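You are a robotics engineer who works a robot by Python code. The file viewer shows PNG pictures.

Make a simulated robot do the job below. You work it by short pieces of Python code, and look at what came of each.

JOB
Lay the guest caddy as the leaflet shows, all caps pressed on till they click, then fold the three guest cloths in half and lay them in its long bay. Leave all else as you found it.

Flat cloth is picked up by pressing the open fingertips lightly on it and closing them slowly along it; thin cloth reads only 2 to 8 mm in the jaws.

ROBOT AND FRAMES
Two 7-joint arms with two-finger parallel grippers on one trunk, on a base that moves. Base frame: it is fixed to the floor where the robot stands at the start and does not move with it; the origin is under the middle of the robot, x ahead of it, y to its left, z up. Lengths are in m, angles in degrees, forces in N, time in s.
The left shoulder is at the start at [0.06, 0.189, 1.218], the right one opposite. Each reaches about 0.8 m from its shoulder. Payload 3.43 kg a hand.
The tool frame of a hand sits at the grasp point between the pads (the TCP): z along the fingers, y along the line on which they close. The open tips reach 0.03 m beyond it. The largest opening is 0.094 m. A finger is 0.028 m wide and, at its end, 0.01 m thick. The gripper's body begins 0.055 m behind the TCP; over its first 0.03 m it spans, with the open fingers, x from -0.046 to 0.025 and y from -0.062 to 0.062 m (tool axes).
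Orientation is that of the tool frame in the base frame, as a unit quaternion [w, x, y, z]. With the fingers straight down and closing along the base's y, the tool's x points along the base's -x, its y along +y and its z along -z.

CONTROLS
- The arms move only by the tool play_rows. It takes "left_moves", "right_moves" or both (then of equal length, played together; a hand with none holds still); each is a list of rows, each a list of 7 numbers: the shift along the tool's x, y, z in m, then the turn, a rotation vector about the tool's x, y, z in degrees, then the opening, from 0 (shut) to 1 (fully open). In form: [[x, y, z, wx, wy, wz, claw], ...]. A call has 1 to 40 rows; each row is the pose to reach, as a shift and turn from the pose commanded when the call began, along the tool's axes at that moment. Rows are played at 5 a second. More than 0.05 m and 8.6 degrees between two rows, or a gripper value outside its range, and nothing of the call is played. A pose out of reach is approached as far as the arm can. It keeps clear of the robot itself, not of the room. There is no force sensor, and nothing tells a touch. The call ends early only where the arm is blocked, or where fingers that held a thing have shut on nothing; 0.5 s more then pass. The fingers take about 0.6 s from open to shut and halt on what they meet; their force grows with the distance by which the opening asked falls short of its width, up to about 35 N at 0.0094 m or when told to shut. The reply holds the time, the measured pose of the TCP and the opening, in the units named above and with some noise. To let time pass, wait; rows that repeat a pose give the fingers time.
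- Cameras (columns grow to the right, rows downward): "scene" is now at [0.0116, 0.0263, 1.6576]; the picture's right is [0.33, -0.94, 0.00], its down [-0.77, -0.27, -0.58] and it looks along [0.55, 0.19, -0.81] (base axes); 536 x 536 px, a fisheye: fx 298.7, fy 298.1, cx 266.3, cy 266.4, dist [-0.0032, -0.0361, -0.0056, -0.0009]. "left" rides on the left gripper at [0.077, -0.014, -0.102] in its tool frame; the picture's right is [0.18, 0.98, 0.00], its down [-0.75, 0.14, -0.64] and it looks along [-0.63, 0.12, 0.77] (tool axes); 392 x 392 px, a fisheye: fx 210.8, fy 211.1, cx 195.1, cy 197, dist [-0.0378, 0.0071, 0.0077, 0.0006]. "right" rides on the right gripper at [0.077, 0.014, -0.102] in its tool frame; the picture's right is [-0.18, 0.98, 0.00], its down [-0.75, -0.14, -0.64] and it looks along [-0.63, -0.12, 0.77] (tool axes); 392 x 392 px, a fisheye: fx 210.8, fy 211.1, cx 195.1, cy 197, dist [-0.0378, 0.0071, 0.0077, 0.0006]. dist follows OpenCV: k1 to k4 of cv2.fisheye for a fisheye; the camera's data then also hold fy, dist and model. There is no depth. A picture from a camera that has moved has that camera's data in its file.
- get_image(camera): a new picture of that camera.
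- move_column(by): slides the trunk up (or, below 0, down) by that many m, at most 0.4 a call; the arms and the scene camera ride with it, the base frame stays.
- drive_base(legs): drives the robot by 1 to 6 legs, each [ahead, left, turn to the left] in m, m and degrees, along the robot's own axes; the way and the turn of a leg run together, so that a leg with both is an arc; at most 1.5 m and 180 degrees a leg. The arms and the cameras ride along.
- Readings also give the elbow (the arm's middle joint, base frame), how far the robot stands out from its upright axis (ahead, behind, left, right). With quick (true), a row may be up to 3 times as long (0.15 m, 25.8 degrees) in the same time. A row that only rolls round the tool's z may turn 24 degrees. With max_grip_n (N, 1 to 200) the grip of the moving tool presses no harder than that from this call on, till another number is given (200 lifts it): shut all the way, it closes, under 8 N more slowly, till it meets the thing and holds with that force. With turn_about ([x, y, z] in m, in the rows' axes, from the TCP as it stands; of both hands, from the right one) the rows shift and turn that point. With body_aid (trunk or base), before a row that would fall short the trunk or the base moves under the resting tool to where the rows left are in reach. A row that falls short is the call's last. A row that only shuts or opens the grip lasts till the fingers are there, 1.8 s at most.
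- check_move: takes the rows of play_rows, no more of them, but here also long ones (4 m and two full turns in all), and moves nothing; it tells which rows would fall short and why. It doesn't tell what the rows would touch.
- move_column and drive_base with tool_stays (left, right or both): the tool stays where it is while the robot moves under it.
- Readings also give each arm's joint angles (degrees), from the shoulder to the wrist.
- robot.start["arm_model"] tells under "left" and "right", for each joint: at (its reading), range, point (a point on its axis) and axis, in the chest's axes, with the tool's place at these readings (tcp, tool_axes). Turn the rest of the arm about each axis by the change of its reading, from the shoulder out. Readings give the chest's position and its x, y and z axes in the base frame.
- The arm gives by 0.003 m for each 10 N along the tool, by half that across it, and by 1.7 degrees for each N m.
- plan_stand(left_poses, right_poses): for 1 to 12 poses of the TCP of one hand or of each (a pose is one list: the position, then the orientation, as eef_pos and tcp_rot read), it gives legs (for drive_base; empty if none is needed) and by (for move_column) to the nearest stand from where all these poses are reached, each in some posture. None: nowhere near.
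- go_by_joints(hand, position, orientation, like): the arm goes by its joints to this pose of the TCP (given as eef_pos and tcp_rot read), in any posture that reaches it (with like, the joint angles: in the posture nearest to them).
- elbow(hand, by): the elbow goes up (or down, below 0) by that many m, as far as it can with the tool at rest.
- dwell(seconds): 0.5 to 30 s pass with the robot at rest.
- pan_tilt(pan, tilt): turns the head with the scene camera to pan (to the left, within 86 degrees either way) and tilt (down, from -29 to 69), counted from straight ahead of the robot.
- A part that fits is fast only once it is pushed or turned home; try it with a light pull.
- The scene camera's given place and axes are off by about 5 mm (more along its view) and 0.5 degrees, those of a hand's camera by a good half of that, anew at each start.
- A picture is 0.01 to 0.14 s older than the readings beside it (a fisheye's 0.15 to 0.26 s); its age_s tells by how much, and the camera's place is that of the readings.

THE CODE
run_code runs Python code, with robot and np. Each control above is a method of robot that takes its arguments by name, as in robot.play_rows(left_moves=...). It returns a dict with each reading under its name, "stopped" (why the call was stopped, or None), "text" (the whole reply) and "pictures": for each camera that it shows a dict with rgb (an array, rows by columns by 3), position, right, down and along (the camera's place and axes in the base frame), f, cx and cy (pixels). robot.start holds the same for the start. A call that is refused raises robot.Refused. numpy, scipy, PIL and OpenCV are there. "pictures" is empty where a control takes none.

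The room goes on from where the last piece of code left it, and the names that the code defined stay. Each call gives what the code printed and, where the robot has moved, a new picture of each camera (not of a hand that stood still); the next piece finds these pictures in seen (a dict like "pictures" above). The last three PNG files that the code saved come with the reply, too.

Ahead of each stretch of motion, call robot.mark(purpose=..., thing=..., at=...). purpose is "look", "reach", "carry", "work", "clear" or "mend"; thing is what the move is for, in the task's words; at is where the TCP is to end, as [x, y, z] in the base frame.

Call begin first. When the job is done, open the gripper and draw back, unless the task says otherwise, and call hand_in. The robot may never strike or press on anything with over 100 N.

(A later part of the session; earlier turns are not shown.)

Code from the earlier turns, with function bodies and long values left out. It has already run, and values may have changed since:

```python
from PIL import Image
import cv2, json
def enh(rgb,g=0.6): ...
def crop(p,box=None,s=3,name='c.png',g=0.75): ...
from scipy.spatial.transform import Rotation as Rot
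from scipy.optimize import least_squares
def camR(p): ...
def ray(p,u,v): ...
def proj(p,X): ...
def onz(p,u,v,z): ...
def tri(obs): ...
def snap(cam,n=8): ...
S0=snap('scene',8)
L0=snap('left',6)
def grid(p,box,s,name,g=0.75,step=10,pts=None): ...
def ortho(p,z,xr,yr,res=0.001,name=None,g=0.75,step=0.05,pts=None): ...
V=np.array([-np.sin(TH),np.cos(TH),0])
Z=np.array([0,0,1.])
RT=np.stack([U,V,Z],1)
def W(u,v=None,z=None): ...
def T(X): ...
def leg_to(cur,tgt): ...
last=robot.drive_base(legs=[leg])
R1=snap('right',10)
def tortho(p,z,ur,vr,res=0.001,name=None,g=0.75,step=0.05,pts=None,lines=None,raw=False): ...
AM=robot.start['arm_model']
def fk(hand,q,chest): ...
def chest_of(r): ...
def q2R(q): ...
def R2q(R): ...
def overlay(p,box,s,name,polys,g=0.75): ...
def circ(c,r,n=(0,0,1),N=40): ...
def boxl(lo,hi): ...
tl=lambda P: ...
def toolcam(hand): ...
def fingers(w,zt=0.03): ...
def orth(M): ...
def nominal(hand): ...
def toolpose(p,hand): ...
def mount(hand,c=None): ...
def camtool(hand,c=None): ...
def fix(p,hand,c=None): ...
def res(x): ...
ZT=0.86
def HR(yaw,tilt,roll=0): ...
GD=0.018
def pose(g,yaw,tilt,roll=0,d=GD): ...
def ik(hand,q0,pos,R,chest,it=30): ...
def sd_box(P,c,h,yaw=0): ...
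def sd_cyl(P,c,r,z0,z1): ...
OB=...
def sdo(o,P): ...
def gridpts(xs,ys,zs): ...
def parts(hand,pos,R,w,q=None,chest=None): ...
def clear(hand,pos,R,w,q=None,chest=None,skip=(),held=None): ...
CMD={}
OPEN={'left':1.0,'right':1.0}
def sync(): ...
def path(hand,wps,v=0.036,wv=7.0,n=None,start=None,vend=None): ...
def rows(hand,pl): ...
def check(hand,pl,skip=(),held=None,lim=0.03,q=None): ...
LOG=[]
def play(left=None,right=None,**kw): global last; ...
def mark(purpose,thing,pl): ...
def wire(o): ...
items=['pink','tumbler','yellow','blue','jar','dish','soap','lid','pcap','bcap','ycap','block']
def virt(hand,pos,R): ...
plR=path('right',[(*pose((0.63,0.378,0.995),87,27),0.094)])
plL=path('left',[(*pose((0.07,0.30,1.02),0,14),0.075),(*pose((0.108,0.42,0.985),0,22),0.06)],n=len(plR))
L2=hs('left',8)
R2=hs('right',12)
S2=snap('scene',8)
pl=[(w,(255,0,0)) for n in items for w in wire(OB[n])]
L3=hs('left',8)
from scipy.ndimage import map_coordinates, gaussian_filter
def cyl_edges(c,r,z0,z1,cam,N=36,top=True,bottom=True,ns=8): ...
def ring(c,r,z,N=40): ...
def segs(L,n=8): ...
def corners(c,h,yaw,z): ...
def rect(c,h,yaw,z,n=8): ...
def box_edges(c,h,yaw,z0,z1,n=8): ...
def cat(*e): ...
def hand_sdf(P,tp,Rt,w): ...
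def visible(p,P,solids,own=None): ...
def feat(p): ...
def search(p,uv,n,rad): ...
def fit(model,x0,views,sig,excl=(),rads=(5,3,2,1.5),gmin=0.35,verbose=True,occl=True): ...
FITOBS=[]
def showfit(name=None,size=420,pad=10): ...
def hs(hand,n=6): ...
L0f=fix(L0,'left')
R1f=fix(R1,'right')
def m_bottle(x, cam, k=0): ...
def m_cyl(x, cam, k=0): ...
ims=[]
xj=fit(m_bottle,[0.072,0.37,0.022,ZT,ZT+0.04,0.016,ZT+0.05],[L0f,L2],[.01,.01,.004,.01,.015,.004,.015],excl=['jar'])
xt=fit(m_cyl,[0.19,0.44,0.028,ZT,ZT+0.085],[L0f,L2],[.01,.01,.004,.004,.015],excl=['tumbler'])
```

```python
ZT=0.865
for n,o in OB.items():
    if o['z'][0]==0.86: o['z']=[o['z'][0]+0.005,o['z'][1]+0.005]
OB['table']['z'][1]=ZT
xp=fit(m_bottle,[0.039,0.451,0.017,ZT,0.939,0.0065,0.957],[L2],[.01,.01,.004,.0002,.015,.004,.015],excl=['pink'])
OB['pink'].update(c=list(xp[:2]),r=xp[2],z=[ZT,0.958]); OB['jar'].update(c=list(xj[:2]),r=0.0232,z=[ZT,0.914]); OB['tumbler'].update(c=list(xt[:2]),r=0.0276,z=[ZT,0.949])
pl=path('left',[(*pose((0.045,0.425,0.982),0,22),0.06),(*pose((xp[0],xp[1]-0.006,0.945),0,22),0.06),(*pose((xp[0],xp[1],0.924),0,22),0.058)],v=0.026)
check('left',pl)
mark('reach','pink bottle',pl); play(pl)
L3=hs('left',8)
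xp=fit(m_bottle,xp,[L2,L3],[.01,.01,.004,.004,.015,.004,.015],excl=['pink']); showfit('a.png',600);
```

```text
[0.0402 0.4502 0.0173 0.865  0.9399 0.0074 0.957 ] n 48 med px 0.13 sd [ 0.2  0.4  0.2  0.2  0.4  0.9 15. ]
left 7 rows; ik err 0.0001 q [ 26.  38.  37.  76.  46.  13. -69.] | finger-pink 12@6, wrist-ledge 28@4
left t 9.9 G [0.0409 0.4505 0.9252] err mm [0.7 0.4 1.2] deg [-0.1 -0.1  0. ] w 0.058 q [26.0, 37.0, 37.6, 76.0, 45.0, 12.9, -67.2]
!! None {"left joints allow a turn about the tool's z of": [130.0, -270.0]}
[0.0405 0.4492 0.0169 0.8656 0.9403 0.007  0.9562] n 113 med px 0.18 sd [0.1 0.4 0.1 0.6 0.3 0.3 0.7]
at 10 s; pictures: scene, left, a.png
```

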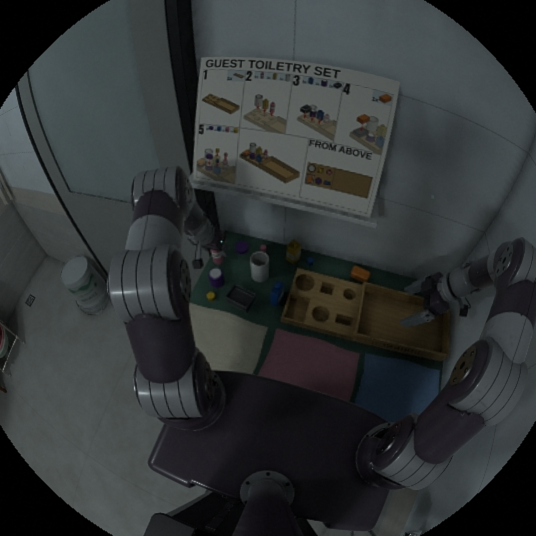

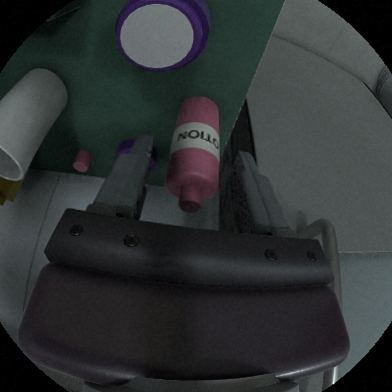

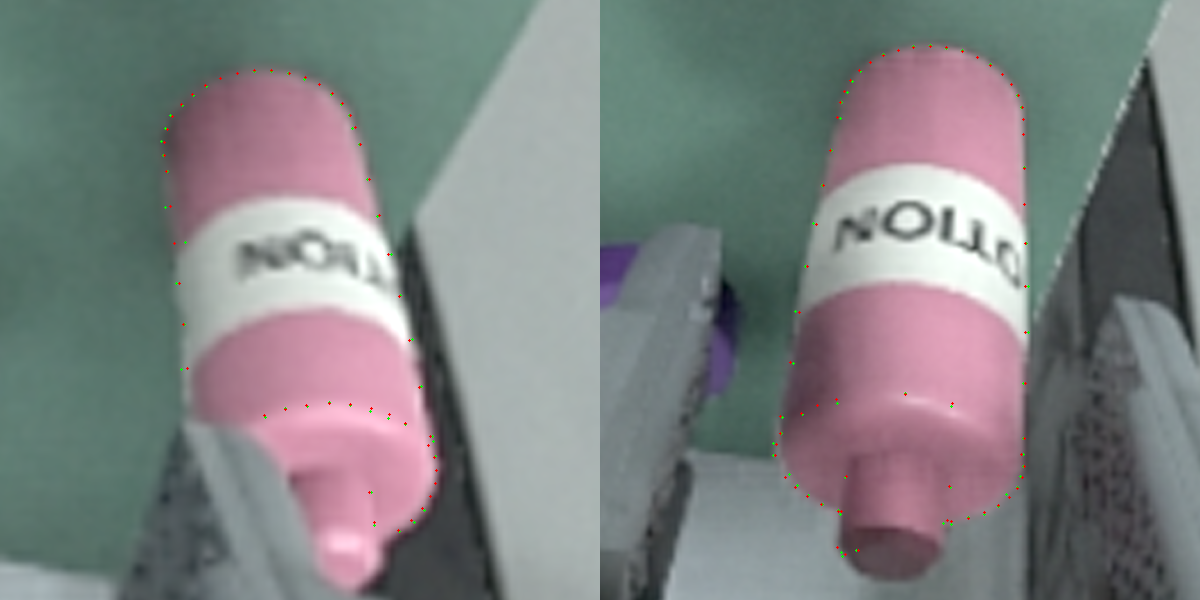

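```python
def m_holes(x,cam,k=0): # u0 v0 yaw z du dv rp rt rj ay bu bv du_ dv_
    a=np.radians(x[2]*100); eu=np.array([np.cos(a),np.sin(a)]); ev=np.array([-np.sin(a),np.cos(a)]); z=x[3]
    c=lambda i,j:x[:2]+eu*i*x[4]+ev*j*x[5]/2
    return (*cat(ring(c(1,1),x[6],z,28),ring(c(-1,1),x[7],z),ring(c(0,-1),x[8],z),rect(c(0,1),np.array([x[9],x[9]]),x[2]*100,z),rect(c(1,-1),x[10:12],x[2]*100,z),rect(c(-1,-1),x[12:14],x[2]*100,z)),[])
xh0=[0.409,0.391,0,0.892,0.071,0.092,0.019,0.030,0.025,0.018,0.027,0.013,0.028,0.038]
sh=[.01,.01,.02,.0001,.003,.003]+[.003]*8
ims=[]
for p in (S2,S0,R1f,R2):
    xh=fit(m_holes,xh0,[p],sh,excl=['block'],rads=(3,2,1.5,1.2),gmin=0.25); ims.append(showfit(size=520))
Image.fromarray(np.concatenate([np.concatenate(ims[:2],1),np.concatenate(ims[2:],1)],0)).save('a.png')
def grip(hand,w=0.0,n=1,f=None):
    pl=[(CMD[hand][0],CMD[hand][1],w)]*n
    return play(**{hand:pl},**({'max_grip_n':f} if f else {}))
def heldpts(hand,o):
    P=np.concatenate(wire(o)); return (P-CMD[hand][0])@CMD[hand][1]
held=heldpts('left',OB['pink'])
OPEN['left']=0
pl=path('left',[(*pose((0.045,0.44,0.965),0,22),0),(*pose((0.11,0.385,1.022),0,22),0),(*pose((0.32,0.375,1.025),0,22),0),(*pose((0.45,0.41,0.995),0,22),0),(*pose((0.478,0.435,0.968),0,22),0)])
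check('left',pl,skip=['pink'],held=held,lim=0.04)
```

```text
[ 0.4082  0.3872 -0.0002  0.892   0.0703  0.0908  0.0187  0.0296  0.0253  0.0185  0.0244  0.0139  0.0288  0.0401] n 200 med px 0.13 sd [0.2 0.2 1.4 0.1 0.2 0.4 0.3 0.3 0.3 0.3 0.6 0.4 0.4 0.5]
[0.4049 0.3897 0.0008 0.892  0.0704 0.0903 0.0178 0.0298 0.0255 0.0192 0.0245 0.0136 0.0291 0.0403] n 202 med px 0.10 sd [0.2 0.2 1.6 0.1 0.2 0.4 0.4 0.3 0.3 0.4 0.5 0.5 0.4 0.6]
[ 0.4055  0.3908 -0.0006  0.892   0.0697  0.0906  0.0181  0.0306  0.0255  0.0198  0.0249  0.0142  0.0293  0.0406] n 135 med px 0.12 sd [0.2 0.2 1.3 0.1 0.2 0.4 0.3 0.5 0.3 0.4 0.2 0.3 0.3 0.3]
[ 0.4048  0.3902 -0.0006  0.892   0.0711  0.0917  0.0203  0.029   0.0244  0.0189  0.0252  0.0134  0.0248  0.0394] n 161 med px 0.17 sd [0.4 0.2 1.5 0.1 0.6 0.3 0.7 0.3 0.2 0.3 1.  0.4 1.  0.3]
left 17 rows; ik err 0.0002 q [ -34.   60.  -15.  102.  138.  -19. -107.] | held-blue 13@8, held-block 17@16, held-table 20@0, held-bayL 21@16, held-tumbler 21@6, wrist-ledge 25@1, held-jar 25@2, fore-ledge 31@1
at 10 s; pictures: a.png
```

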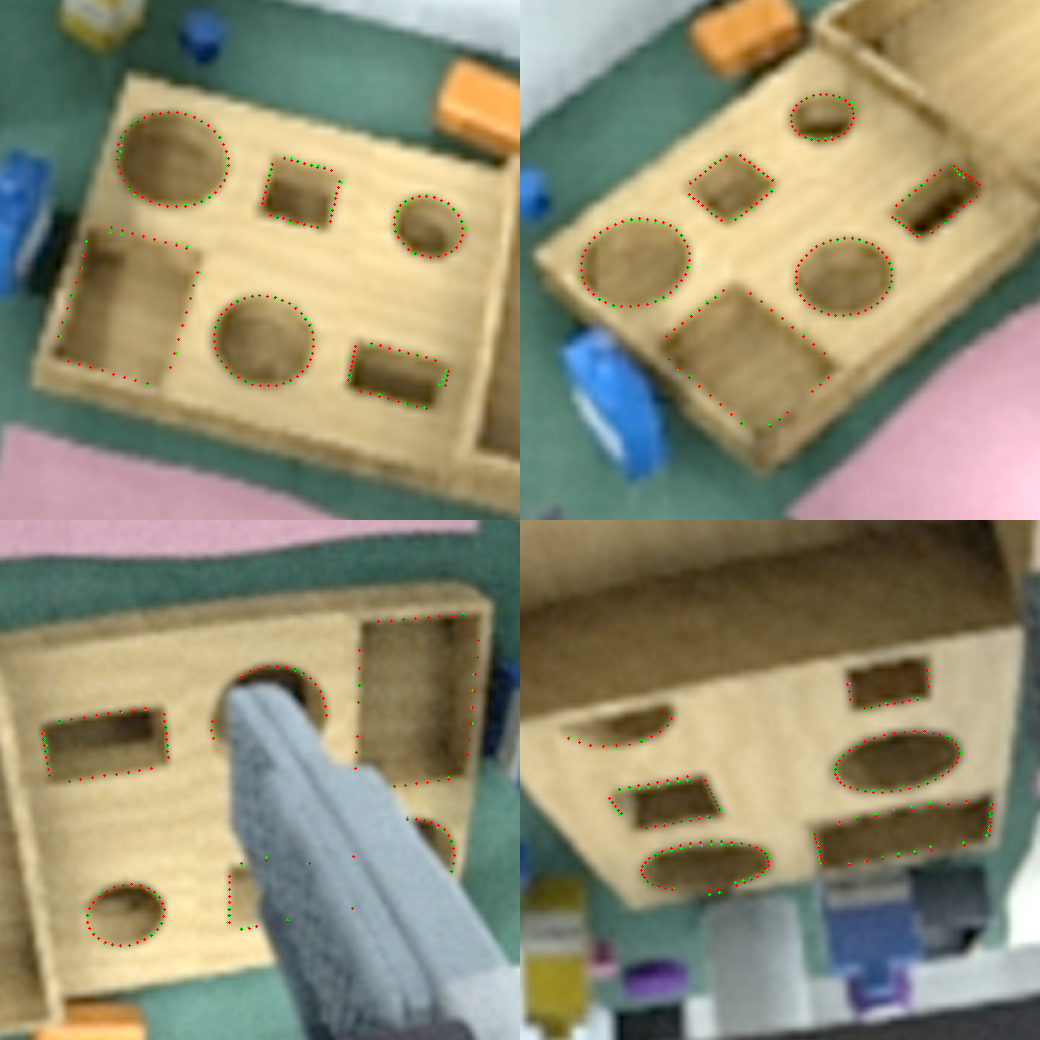

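```python
HOLE={'pink':[0.4755,0.4355],'yellow':[0.4055,0.4355],'tumbler':[0.3355,0.4355],'blue':[0.4755,0.3445],'jar':[0.4055,0.3445],'dish':[0.3355,0.3445]}
OB['block'].update(c=[0.409,0.39],h=[0.109,0.092])
_play=play
def play(left=None,right=None,**kw):
    import io,contextlib
    b=io.StringIO()
    with contextlib.redirect_stdout(b): r=_play(left,right,**kw)
    for l in b.getvalue().splitlines():
        if not l.startswith('!!'): print(l)
    ex={k:v for k,v in r.items() if k not in robot.start and k!='pictures' and 'allow a turn' not in k}
    if r['stopped'] or ex: print('!!',r['stopped'],ex)
    return r
mark('reach','pink bottle',CMD['left'][0])
grip('left',0,1,f=22)
print(last['left_gripper_width'])
if 0.028<last['left_gripper_width']<0.038:
    pl=path('left',[(*pose((0.045,0.44,0.965),0,22),0),(*pose((0.11,0.39,1.022),0,22),0),(*pose((0.32,0.385,1.025),0,22),0),(*pose((0.45,0.415,0.995),0,22),0),(*pose((0.4752,0.435,0.962),0,22),0)])
    check('left',pl,skip=['pink'],held=held,lim=0.03)
    print(robot.check_move(left_moves=rows('left',pl))['text'])
    mark('carry','pink bottle',pl); play(pl)
    L4=hs('left',8); R4=hs('right',14)
    crop(L4,(40,20,340,240),4,'a.png'); crop(R4,(130,130,280,240),7,'b.png')
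```

```text
left t 11.3 G [0.0414 0.4502 0.9248] err mm [1.2 0.  0.8] deg [-0.   0.   0.1] w 0.0328 q [25.9, 36.7, 38.2, 75.9, 45.5, 12.6, -67.6]
0.0328
left 17 rows; ik err 0.0002 q [ -34.   61.  -15.  102.  137.  -18. -105.] | held-block 11@16, held-blue 13@8, held-tumbler 17@6, held-table 20@0, held-bayL 24@16, wrist-ledge 24@1, held-jar 26@2
every row is in reach
left t 15.9 G [0.476  0.4348 0.9628] err mm [ 0.8 -0.2  0.8] deg [-0.1  0.2  0.1] w 0.0328 q [-33.9, 59.2, -12.1, 100.9, 136.7, -18.6, -105.0]
at 16 s; pictures: scene, left, a.png, b.png
```

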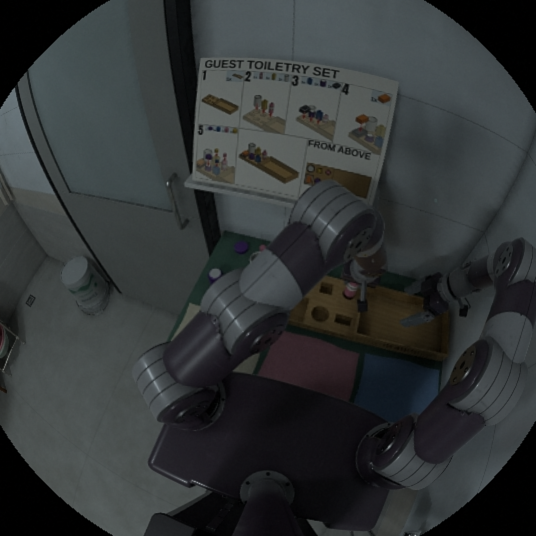

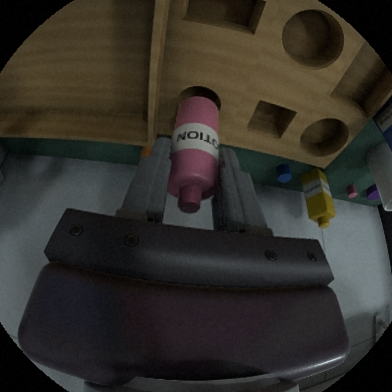

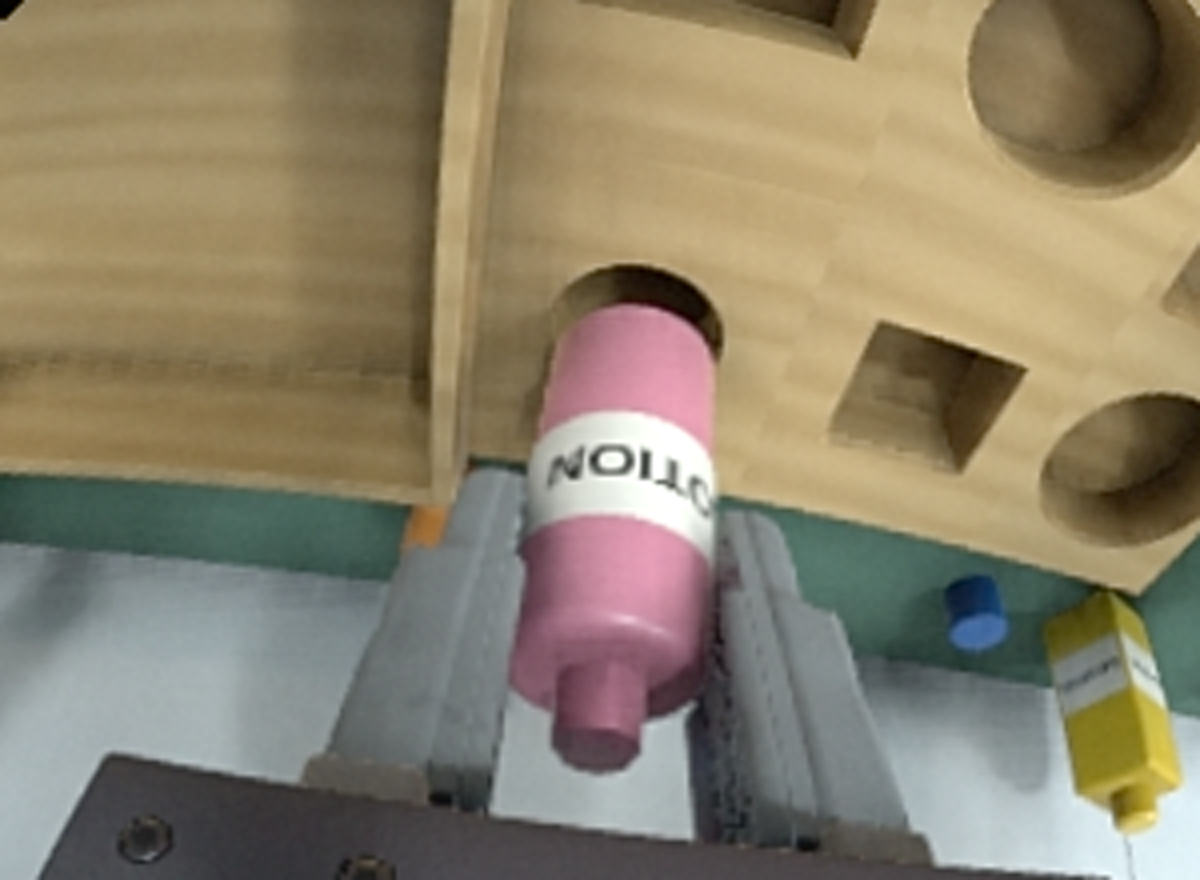

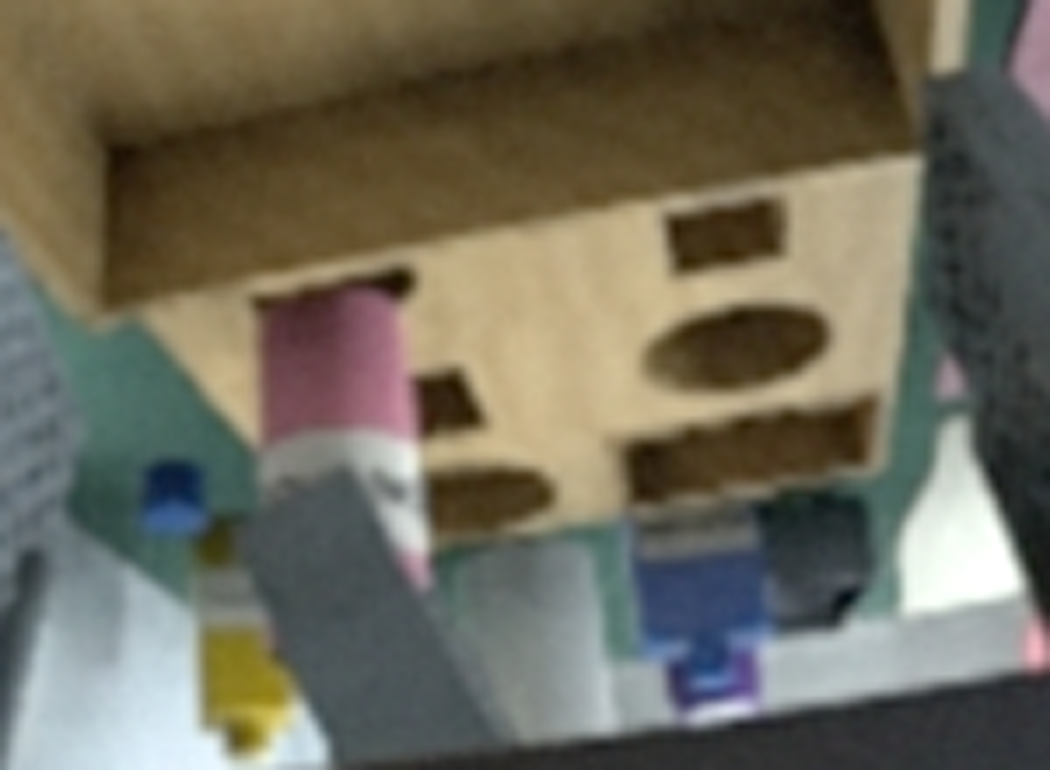

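```python
R4['hands'].append(L4['hands'][0])
OB['pink'].update(c=[0.4755,0.434],z=[0.903,0.994])
XH=np.array([0.4055,0.390,0,0.892,0.070,0.0908,0.0188,0.0298,0.0253,0.019,0.0247,0.0138,0.029,0.0403])
sh1=[.01,.01,.02,.005,.0002,.0003]+[.001]*8
xh4=fit(m_holes,XH,[L4],sh1,excl=['block'],rads=(4,2,1.5,1.2),gmin=0.2); a=showfit(size=600)
def m_pink(x,cam,k=0): return m_bottle(np.array([x[0],x[1],0.017,x[2],x[2]+0.075,0.007,x[2]+0.091]),cam)
xb=fit(m_pink,[0.4755,0.434,0.903],[L4],[.01,.01,.01],excl=['pink'],rads=(3,2,1.5,1.2)); b=showfit(size=600)
xhr=fit(m_holes,XH,[R4],[.01,.01,.02,.0001,.0002,.0003]+[.001]*8,excl=['block'],rads=(3,2,1.5,1.2),gmin=0.2); c=showfit(size=600)
xbr=fit(m_pink,[0.4755,0.434,0.903],[R4],[.0002,.01,.01],excl=['pink'],rads=(3,2,1.5,1.2),gmin=0.2); d=showfit(size=600)
Image.fromarray(np.concatenate([np.concatenate([a,b],1),np.concatenate([c,d],1)],0)).save('a.png')
def holec(x,name):
    i,j={'pink':(1,1),'yellow':(0,1),'tumbler':(-1,1),'blue':(1,-1),'jar':(0,-1),'dish':(-1,-1)}[name]
    a=np.radians(x[2]*100); eu=np.array([np.cos(a),np.sin(a)]); ev=np.array([-np.sin(a),np.cos(a)])
    return x[:2]+eu*i*x[4]+ev*j*x[5]/2
print(holec(xh4,'pink'),xb,holec(xhr,'pink'),xbr)
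```

```text
[0.4061 0.3884 0.0028 0.8911 0.0701 0.0904 0.0197 0.0308 0.0261 0.0198 0.0259 0.0147 0.0301 0.0408] n 155 med px 0.11 sd [0.2 0.2 0.7 0.4 0.2 0.2 0.2 0.1 0.1 0.1 0.1 0.2 0.2 0.3]
[0.4759 0.4332 0.9034] n 47 med px 0.17 sd [0.1 0.3 0.3]
[ 0.4076  0.3912 -0.0011  0.892   0.07    0.0907  0.0192  0.0287  0.0245  0.0188  0.0244  0.0133  0.0276  0.0385] n 116 med px 0.18 sd [0.4 0.2 2.2 0.1 0.2 0.3 0.6 0.5 0.2 0.4 0.6 0.5 0.7 0.3]
[0.4755 0.4359 0.9016] n 13 med px 0.16 sd [0.2 0.3 1. ]
[0.476 0.434] [0.4759 0.4332 0.9034] [0.4777 0.4364] [0.4755 0.4359 0.9016]
at 16 s; pictures: a.png
```

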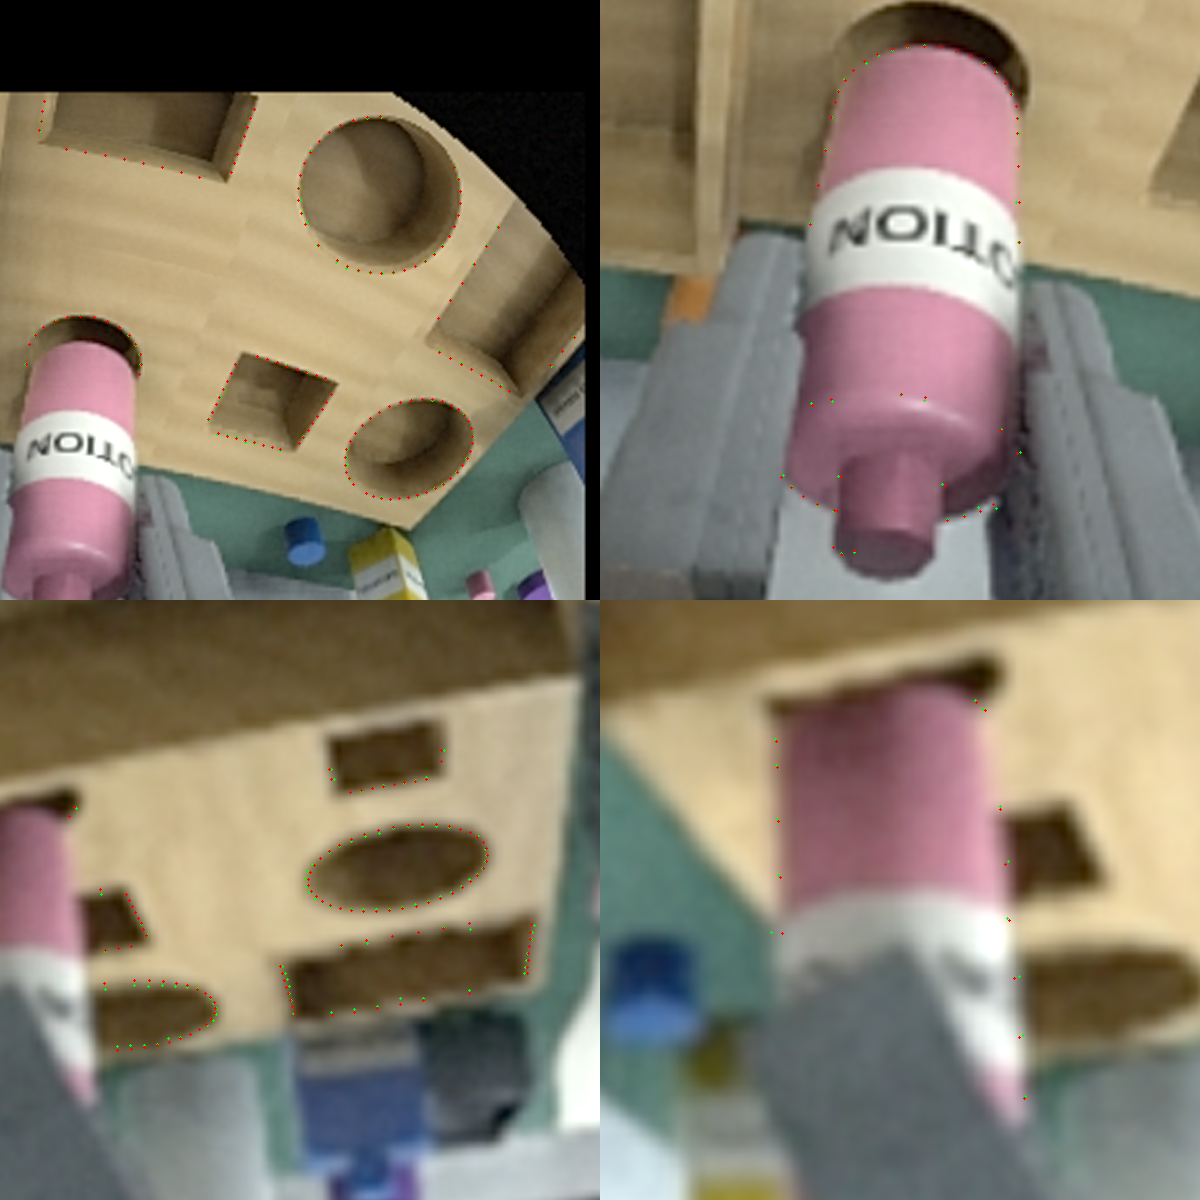

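```python
cj=holec(xh4,'jar'); ct=holec(xh4,'tumbler')
pl=[(W(circ([*cj,z],0.0261)),col) for z,col in((0.875,(0,255,0)),(0.870,(255,0,0)),(0.865,(0,0,255)))]+[(W(circ([*ct,z],0.0308)),col) for z,col in((0.875,(0,255,0)),(0.870,(255,0,0)),(0.865,(0,0,255)))]
overlay(L4,(270,0,360,165),6,'a.png',pl);
def m_boxb(x,cam,k=0):  # u v yaw hu hv z0 z1 rn z2
    own=[dict(c=x[:2],h=x[3:5],yaw=x[2]*100,z=[x[5],x[6]]),dict(c=x[:2],r=x[7],z=[x[6],x[8]])]
    return (*cat(box_edges(x[:2],x[3:5],x[2]*100,x[5],x[6]),cyl_edges(x[:2],x[7],x[6],x[8],cam,N=20,bottom=False,ns=3)),own)
xy=fit(m_boxb,[0.272,0.531,-0.35,0.017,0.017,ZT,0.932,0.008,0.947],[L2,L4],[.01,.01,.1,.003,.003,.002,.01,.002,.01],excl=['yellow']); showfit('b.png',600);
```

```text
[ 0.2716  0.5309 -0.2242  0.0164  0.0162  0.862   0.9352  0.0085  0.9487] n 141 med px 0.24 sd [0.1 0.2 5.9 0.2 0.2 0.4 0.2 0.2 0.2]
at 16 s; pictures: a.png, b.png
```

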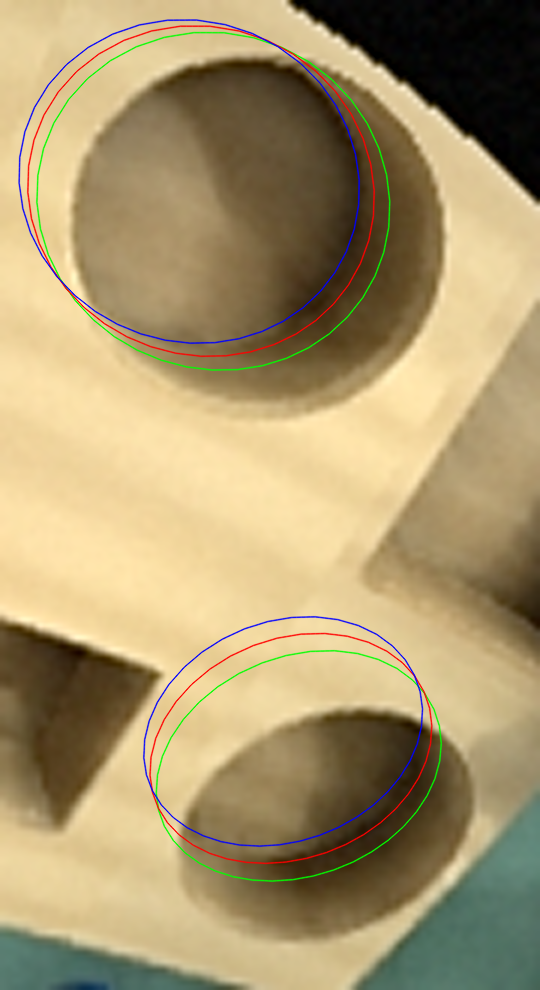

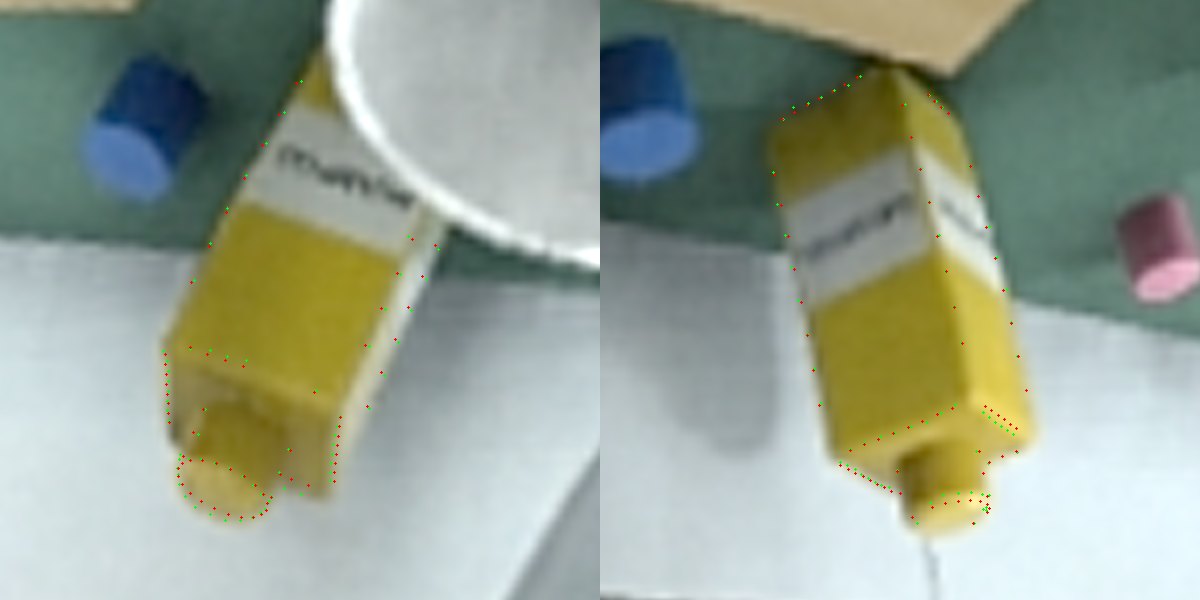

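```python
def shift(hand,d,o=None,base=None):
    p,R=(CMD[hand] if base is None else base[:2]); return (p+RT@np.array(d,float),R,o)
pl=path('left',[shift('left',(0,0.0005,-0.012)),shift('left',(0,0.0005,-0.0355))],v=0.012)
mark('carry','pink bottle',pl); play(pl)
L5=hs('left',6)
OB['pink'].update(c=[0.476,0.434],z=[0.867,0.958])
xb=fit(m_pink,[0.4759,0.4335,0.868],[L5],[.01,.01,.01],excl=['pink'],rads=(3,2,1.5,1.2))
OB['yellow'].update(c=list(xy[:2]),h=[0.0165,0.0165],yaw=-22.4,z=[ZT,0.949])
for tilt in (28,32,36):
    pl=path('left',[(*pose((0.47,0.412,0.985),0,24),0.052),(*pose((0.36,0.43,0.99),-10,28),0.052),(*pose((0.262,0.485,0.975),-22.4,tilt),0.052),(*pose((0.2716,0.531,0.922),-22.4,tilt),0.052)],start=(*CMD['left'],0.052))
    check('left',pl,lim=0.035)
```

```text
left t 17.2 G [0.4759 0.4348 0.9323] err mm [ 0.7 -0.7  5.8] deg [0.3 0.1 0.2] w 0.0328 q [-33.8, 63.0, -10.5, 98.5, 128.9, -16.4, -96.8]
[0.4761 0.4335 0.8684] n 22 med px 0.21 sd [0.1 0.8 0.6]
left 12 rows; ik err 0.0001 q [ -0.  34.  66.  37.  30.  20. -46.] | wrist-ledge -6@9, fore-ledge -5@9, finger-pink 8@0, finger-yellow 9@10, wrist-leaflet 13@9, finger-bayL 14@0, fore-leaflet 17@9, finger-wall 21@11, body-wall 23@11, cam-blue 27@11, cam-tumbler 31@11, finger-block 31@11, finger-bcap 34@11
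left 12 rows; ik err 0.0002 q [  0.  59.   5.  91. -65. -12.  47.] | fore-ledge -6@11, wrist-ledge 7@9, finger-pink 8@0, finger-yellow 9@10, finger-bayL 14@0, fore-leaflet 17@11, cam-blue 19@11, finger-wall 21@11, cam-tumbler 24@11, wrist-leaflet 27@9, body-wall 28@11, finger-block 32@10, finger-bcap 34@11
left 12 rows; ik err 0.0001 q [  1.  51.  21.  84. -53. -16.  34.] | finger-pink 8@0, fore-ledge 8@11, finger-yellow 9@10, cam-blue 13@11, finger-bayL 14@0, cam-tumbler 18@11, wrist-ledge 21@9, finger-wall 21@11, fore-leaflet 30@11, body-tumbler 32@11, finger-block 32@11, body-wall 34@11, finger-bcap 34@11
at 17 s; pictures: scene, left
```

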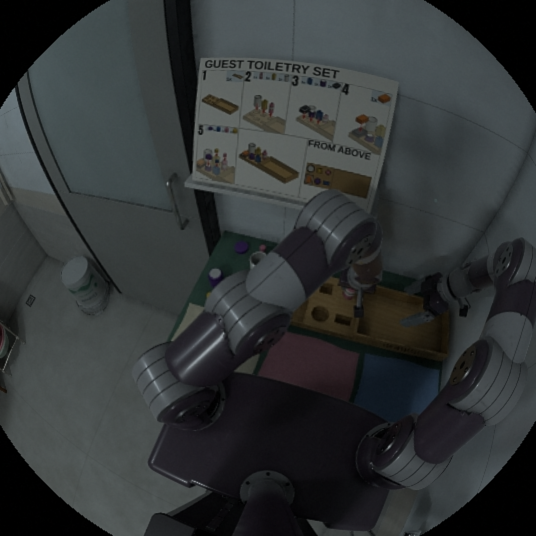

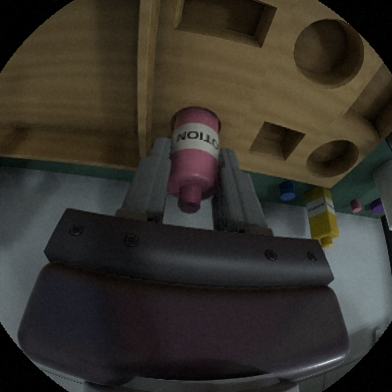

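```python
print(T(L5['tp']+L5['Rt'][:,2]*GD), T(CMD['left'][0]+CMD['left'][1][:,2]*GD))
def ik_fix3(hand,q0,pos,R,chest,j3):
    q=np.array(q0,float); rg=np.array(AM[hand]['range'])
    for i in range(200):
        q[2]+=np.clip(j3-q[2],-3,3)
        pts,axs,tcp,Rt=fk(hand,q,chest); e=np.r_[pos-tcp,0.3*Rot.from_matrix(R@Rt.T).as_rotvec()]
        if np.linalg.norm(e)<1e-4 and abs(q[2]-j3)<.1: break
        J=np.concatenate([np.cross(axs,tcp-pts),0.3*axs],1).T; J[:,2]=0
        dq=np.degrees(J.T@np.linalg.solve(J@J.T+1e-4*np.eye(6),e)); q=np.clip(q+dq*min(1,10/np.abs(dq).max()),rg[:,0],rg[:,1])
    return q,np.linalg.norm(e)
ch0=chest_of(last); print(T(fk('left',last['left_joint angles'],ch0)[0][1]))
tests={'yel':((0.2716,0.531,0.92),-22.4,30),'yelup':((0.262,0.49,0.955),-22.4,30),'lid':((0.097,0.523,0.879),0,20),'pcap':((0.17,0.54,0.879),0,22),'bcap':((0.335,0.535,0.879),-25,15),'pinktop':((0.476,0.434,0.975),0,22),'blue':((0.476,0.344,0.92),-90,5),'jar':((0.072,0.37,0.90),0,10)}
for dz,dv in((0,0),(-0.1,0),(-0.1,-0.05),(-0.05,-0.05)):
  ch=(ch0[0]+Z*dz+V*dv,ch0[1]); print('dz,dv',dz,dv)
  for n,(g,yaw,tilt) in tests.items():
    out=[]
    for j3 in(0,35,70):
        p,R=pose(g,yaw,tilt); q,e=ik_fix3('left',[0,40,j3,80,0,30,0],p,R,ch,j3); d=clear('left',p,R,0.05,q,ch)
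        out.append('j3=%d e%.3f fore %.0f wrist %.0f J4 %.0f J5 %.0f J6 %.0f'%(j3,e,d[('fore','ledge')]*1000,d[('wrist','ledge')]*1000,q[3],q[4],q[5]))
    print('  ',n,' | '.join(out))
```

```text
[0.4759 0.4348 0.9323] [0.4752 0.4355 0.9265]
[ 0.2172 -0.0175  1.2191]
dz,dv 0 0
   yel j3=0 e0.000 fore -11 wrist 35 J4 93 J5 102 J6 11 | j3=35 e0.000 fore -4 wrist 35 J4 69 J5 73 J6 11 | j3=70 e0.000 fore 10 wrist 35 J4 33 J5 34 J6 19
   yelup j3=0 e0.000 fore 9 wrist 11 J4 106 J5 120 J6 13 | j3=35 e0.000 fore 11 wrist 11 J4 84 J5 96 J6 11 | j3=70 e0.000 fore 14 wrist 11 J4 53 J5 48 J6 15
   lid j3=0 e0.000 fore -9 wrist 59 J4 80 J5 23 J6 13 | j3=35 e0.000 fore 1 wrist 59 J4 54 J5 16 J6 19 | j3=70 e0.000 fore 26 wrist 59 J4 9 J5 9 J6 34
   pcap j3=0 e0.000 fore -15 wrist 62 J4 81 J5 14 J6 9 | j3=35 e0.000 fore -5 wrist 62 J4 55 J5 9 J6 15 | j3=70 e0.000 fore 22 wrist 62 J4 11 J5 4 J6 30
   bcap j3=0 e0.000 fore -28 wrist 54 J4 69 J5 9 J6 24 | j3=35 e0.000 fore -14 wrist 54 J4 41 J5 7 J6 31 | j3=70 e0.127 fore 59 wrist 54 J4 2 J5 5 J6 51
   pinktop j3=0 e0.000 fore 32 wrist 26 J4 95 J5 -40 J6 20 | j3=35 e0.000 fore 32 wrist 26 J4 71 J5 -32 J6 24 | j3=70 e0.000 fore 32 wrist 26 J4 37 J5 -22 J6 35
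   blue j3=0 e0.000 fore 51 wrist 48 J4 98 J5 11 J6 24 | j3=35 e0.000 fore 52 wrist 48 J4 74 J5 9 J6 29 | j3=70 e0.000 fore 52 wrist 48 J4 42 J5 7 J6 41
   jar j3=0 e0.000 fore 64 wrist 71 J4 111 J5 40 J6 6 | j3=35 e0.000 fore 68 wrist 71 J4 89 J5 22 J6 11 | j3=70 e0.000 fore 74 wrist 71 J4 61 J5 11 J6 21
dz,dv -0.1 0
   yel j3=0 e0.000 fore 1 wrist 35 J4 96 J5 52 J6 13 | j3=35 e0.000 fore 8 wrist 35 J4 73 J5 38 J6 17 | j3=70 e0.000 fore 19 wrist 35 J4 39 J5 23 J6 27
   yelup j3=0 e0.000 fore 13 wrist 11 J4 108 J5 58 J6 13 | j3=35 e0.000 fore 15 wrist 11 J4 85 J5 43 J6 16 | j3=70 e0.000 fore 15 wrist 11 J4 55 J5 26 J6 26
   lid j3=0 e0.000 fore 5 wrist 59 J4 85 J5 14 J6 21 | j3=35 e0.000 fore 15 wrist 59 J4 61 J5 11 J6 27 | j3=70 e0.000 fore 35 wrist 59 J4 21 J5 8 J6 40
   pcap j3=0 e0.000 fore -1 wrist 62 J4 86 J5 8 J6 17 | j3=35 e0.000 fore 9 wrist 62 J4 62 J5 6 J6 23 | j3=70 e0.000 fore 31 wrist 62 J4 23 J5 4 J6 36
   bcap j3=0 e0.000 fore -12 wrist 54 J4 75 J5 7 J6 32 | j3=35 e0.000 fore 0 wrist 54 J4 48 J5 6 J6 38 | j3=70 e0.032 fore 46 wrist 54 J4 2 J5 5 J6 55
   pinktop j3=0 e0.000 fore 32 wrist 26 J4 94 J5 -25 J6 31 | j3=35 e0.000 fore 32 wrist 26 J4 70 J5 -21 J6 36 | j3=70 e0.000 fore 32 wrist 26 J4 35 J5 -17 J6 47
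   blue j3=0 e0.000 fore 52 wrist 48 J4 100 J5 7 J6 36 | j3=35 e0.000 fore 52 wrist 48 J4 76 J5 6 J6 41 | j3=70 e0.000 fore 52 wrist 48 J4 44 J5 5 J6 53
   jar j3=0 e0.000 fore 72 wrist 71 J4 115 J5 13 J6 18 | j3=35 e0.000 fore 74 wrist 71 J4 93 J5 10 J6 23 | j3=70 e0.000 fore 75 wrist 71 J4 65 J5 7 J6 34
dz,dv -0.1 -0.05
   yel j3=0 e0.000 fore 12 wrist 35 J4 80 J5 32 J6 20 | j3=35 e0.000 fore 18 wrist 35 J4 55 J5 25 J6 25 | j3=70 e0.000 fore 30 wrist 35 J4 11 J5 16 J6 40
   yelup j3=0 e0.000 fore 15 wrist 11 J4 93 J5 38 J6 18 | j3=35 e0.000 fore 15 wrist 11 J4 70 J5 30 J6 23 | j3=70 e0.000 fore 15 wrist 11 J4 35 J5 20 J6 34
   lid j3=0 e0.000 fore 22 wrist 59 J4 67 J5 9 J6 31 | j3=35 e0.000 fore 32 wrist 59 J4 39 J5 7 J6 38 | j3=70 e0.138 fore 114 wrist 59 J4 2 J5 5 J6 55
   pcap j3=0 e0.000 fore 18 wrist 62 J4 68 J5 4 J6 28 | j3=35 e0.000 fore 29 wrist 62 J4 40 J5 4 J6 35 | j3=70 e0.143 fore 106 wrist 62 J4 2 J5 2 J6 55
   bcap j3=0 e0.000 fore 11 wrist 54 J4 52 J5 6 J6 45 | j3=35 e0.003 fore 30 wrist 54 J4 16 J5 5 J6 55 | j3=70 e0.207 fore 152 wrist 54 J4 2 J5 4 J6 55
   pinktop j3=0 e0.000 fore 32 wrist 26 J4 80 J5 -19 J6 36 | j3=35 e0.000 fore 32 wrist 26 J4 55 J5 -17 J6 42 | j3=70 e0.013 fore 32 wrist 26 J4 11 J5 -13 J6 55
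   blue j3=0 e0.000 fore 52 wrist 48 J4 87 J5 6 J6 43 | j3=35 e0.000 fore 52 wrist 48 J4 62 J5 6 J6 49 | j3=70 e0.047 fore 51 wrist 48 J4 24 J5 5 J6 55
   jar j3=0 e0.000 fore 75 wrist 71 J4 102 J5 8 J6 25 | j3=35 e0.000 fore 75 wrist 71 J4 79 J5 7 J6 30 | j3=70 e0.000 fore 75 wrist 71 J4 48 J5 5 J6 41
dz,dv -0.05 -0.05
   yel j3=0 e0.000 fore 6 wrist 35 J4 79 J5 41 J6 16 | j3=35 e0.000 fore 13 wrist 35 J4 53 J5 30 J6 21 | j3=70 e0.000 fore 27 wrist 35 J4 8 J5 18 J6 36
   yelup j3=0 e0.000 fore 14 wrist 11 J4 93 J5 54 J6 14 | j3=35 e0.000 fore 15 wrist 11 J4 70 J5 39 J6 17 | j3=70 e0.000 fore 15 wrist 11 J4 35 J5 24 J6 28
   lid j3=0 e0.000 fore 16 wrist 59 J4 65 J5 10 J6 27 | j3=35 e0.000 fore 27 wrist 59 J4 36 J5 8 J6 34 | j3=70 e0.175 fore 112 wrist 59 J4 2 J5 6 J6 55
   pcap j3=0 e0.000 fore 11 wrist 62 J4 66 J5 5 J6 24 | j3=35 e0.000 fore 23 wrist 62 J4 36 J5 4 J6 31 | j3=70 e0.168 fore 107 wrist 62 J4 2 J5 3 J6 51
   bcap j3=0 e0.000 fore 5 wrist 54 J4 50 J5 6 J6 41 | j3=35 e0.000 fore 27 wrist 54 J4 10 J5 5 J6 54 | j3=70 e0.237 fore 146 wrist 54 J4 2 J5 4 J6 55
   pinktop j3=0 e0.000 fore 32 wrist 26 J4 82 J5 -23 J6 30 | j3=35 e0.000 fore 32 wrist 26 J4 56 J5 -20 J6 36 | j3=70 e0.000 fore 32 wrist 26 J4 13 J5 -15 J6 50
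   blue j3=0 e0.000 fore 52 wrist 48 J4 87 J5 7 J6 37 | j3=35 e0.000 fore 52 wrist 48 J4 62 J5 6 J6 43 | j3=70 e0.008 fore 52 wrist 48 J4 23 J5 5 J6 55
   jar j3=0 e0.000 fore 73 wrist 71 J4 102 J5 11 J6 19 | j3=35 e0.000 fore 74 wrist 71 J4 79 J5 9 J6 24 | j3=70 e0.000 fore 75 wrist 71 J4 47 J5 6 J6 35
at 17 s; pictures: none, as the robot has not moved
```

```python
R5=hs('right',12)
a=enh(L4['rgb'][70:225,150:250]);b=enh(L5['rgb'][70:225,150:250])
Image.fromarray(cv2.resize(np.concatenate([a,b],1),None,fx=6,fy=6,interpolation=cv2.INTER_CUBIC)).save('a.png')
crop(R5,(130,130,280,240),7,'b.png')
xh5=fit(m_holes,xh4,[L5],sh1,excl=['block'],rads=(4,2,1.5,1.2),gmin=0.2)
cj=holec(xh5,'jar'); ct=holec(xh5,'tumbler')
crop(L5,(240,0,392,190),6,'c.png',0.55)
print(LOG[-1])
```

```text
[0.4069 0.3882 0.0043 0.8909 0.0701 0.0906 0.0199 0.0308 0.0261 0.0199 0.0259 0.0149 0.0304 0.0382] n 149 med px 0.11 sd [0.2 0.2 0.7 0.3 0.2 0.2 0.2 0.1 0.1 0.1 0.1 0.2 0.3 0.3]
time_s: 17.2
left_eef_pos: [0.6201, 0.3426, 0.9502]
left_tcp_rot: [0.162, -0.538, 0.82, 0.106]
left_gripper_width: 0.0328
left_joint angles: [-33.8, 63.0, -10.5, 98.5, 128.9, -16.4, -96.8]
left_elbow: [0.45, 0.1878, 1.36]
right_eef_pos: [0.7511, 0.2286, 1.0112]
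right_tcp_rot: [-0.055, 0.945, -0.227, -0.229]
right_gripper_width: 0.094
right_joint angles: [18.1, 32.9, 27.9, 85.3, 36.1, 48.1, -134.0]
right_elbow: [0.711, 0.0551, 1.399]
left joints allow a turn about the tool's z of: [70.0, -270.0]
trunk travel left (down, up): [-0.79, 0.2]
robot x, y, heading: [0.3477, -0.0964, 65.0]
stands out: [0.54, 0.26, 0.28, 0.38]
chest position: [0.35, -0.096, 1.2184]
chest axes: [[0.423, 0.9061, -0.0003], [-0.9061, 0.423, 0.0008], [0.0008, -0.0001, 1.0]]
head pan, tilt: [19.4, 54.4]
at 17 s; pictures: a.png, b.png, c.png
```

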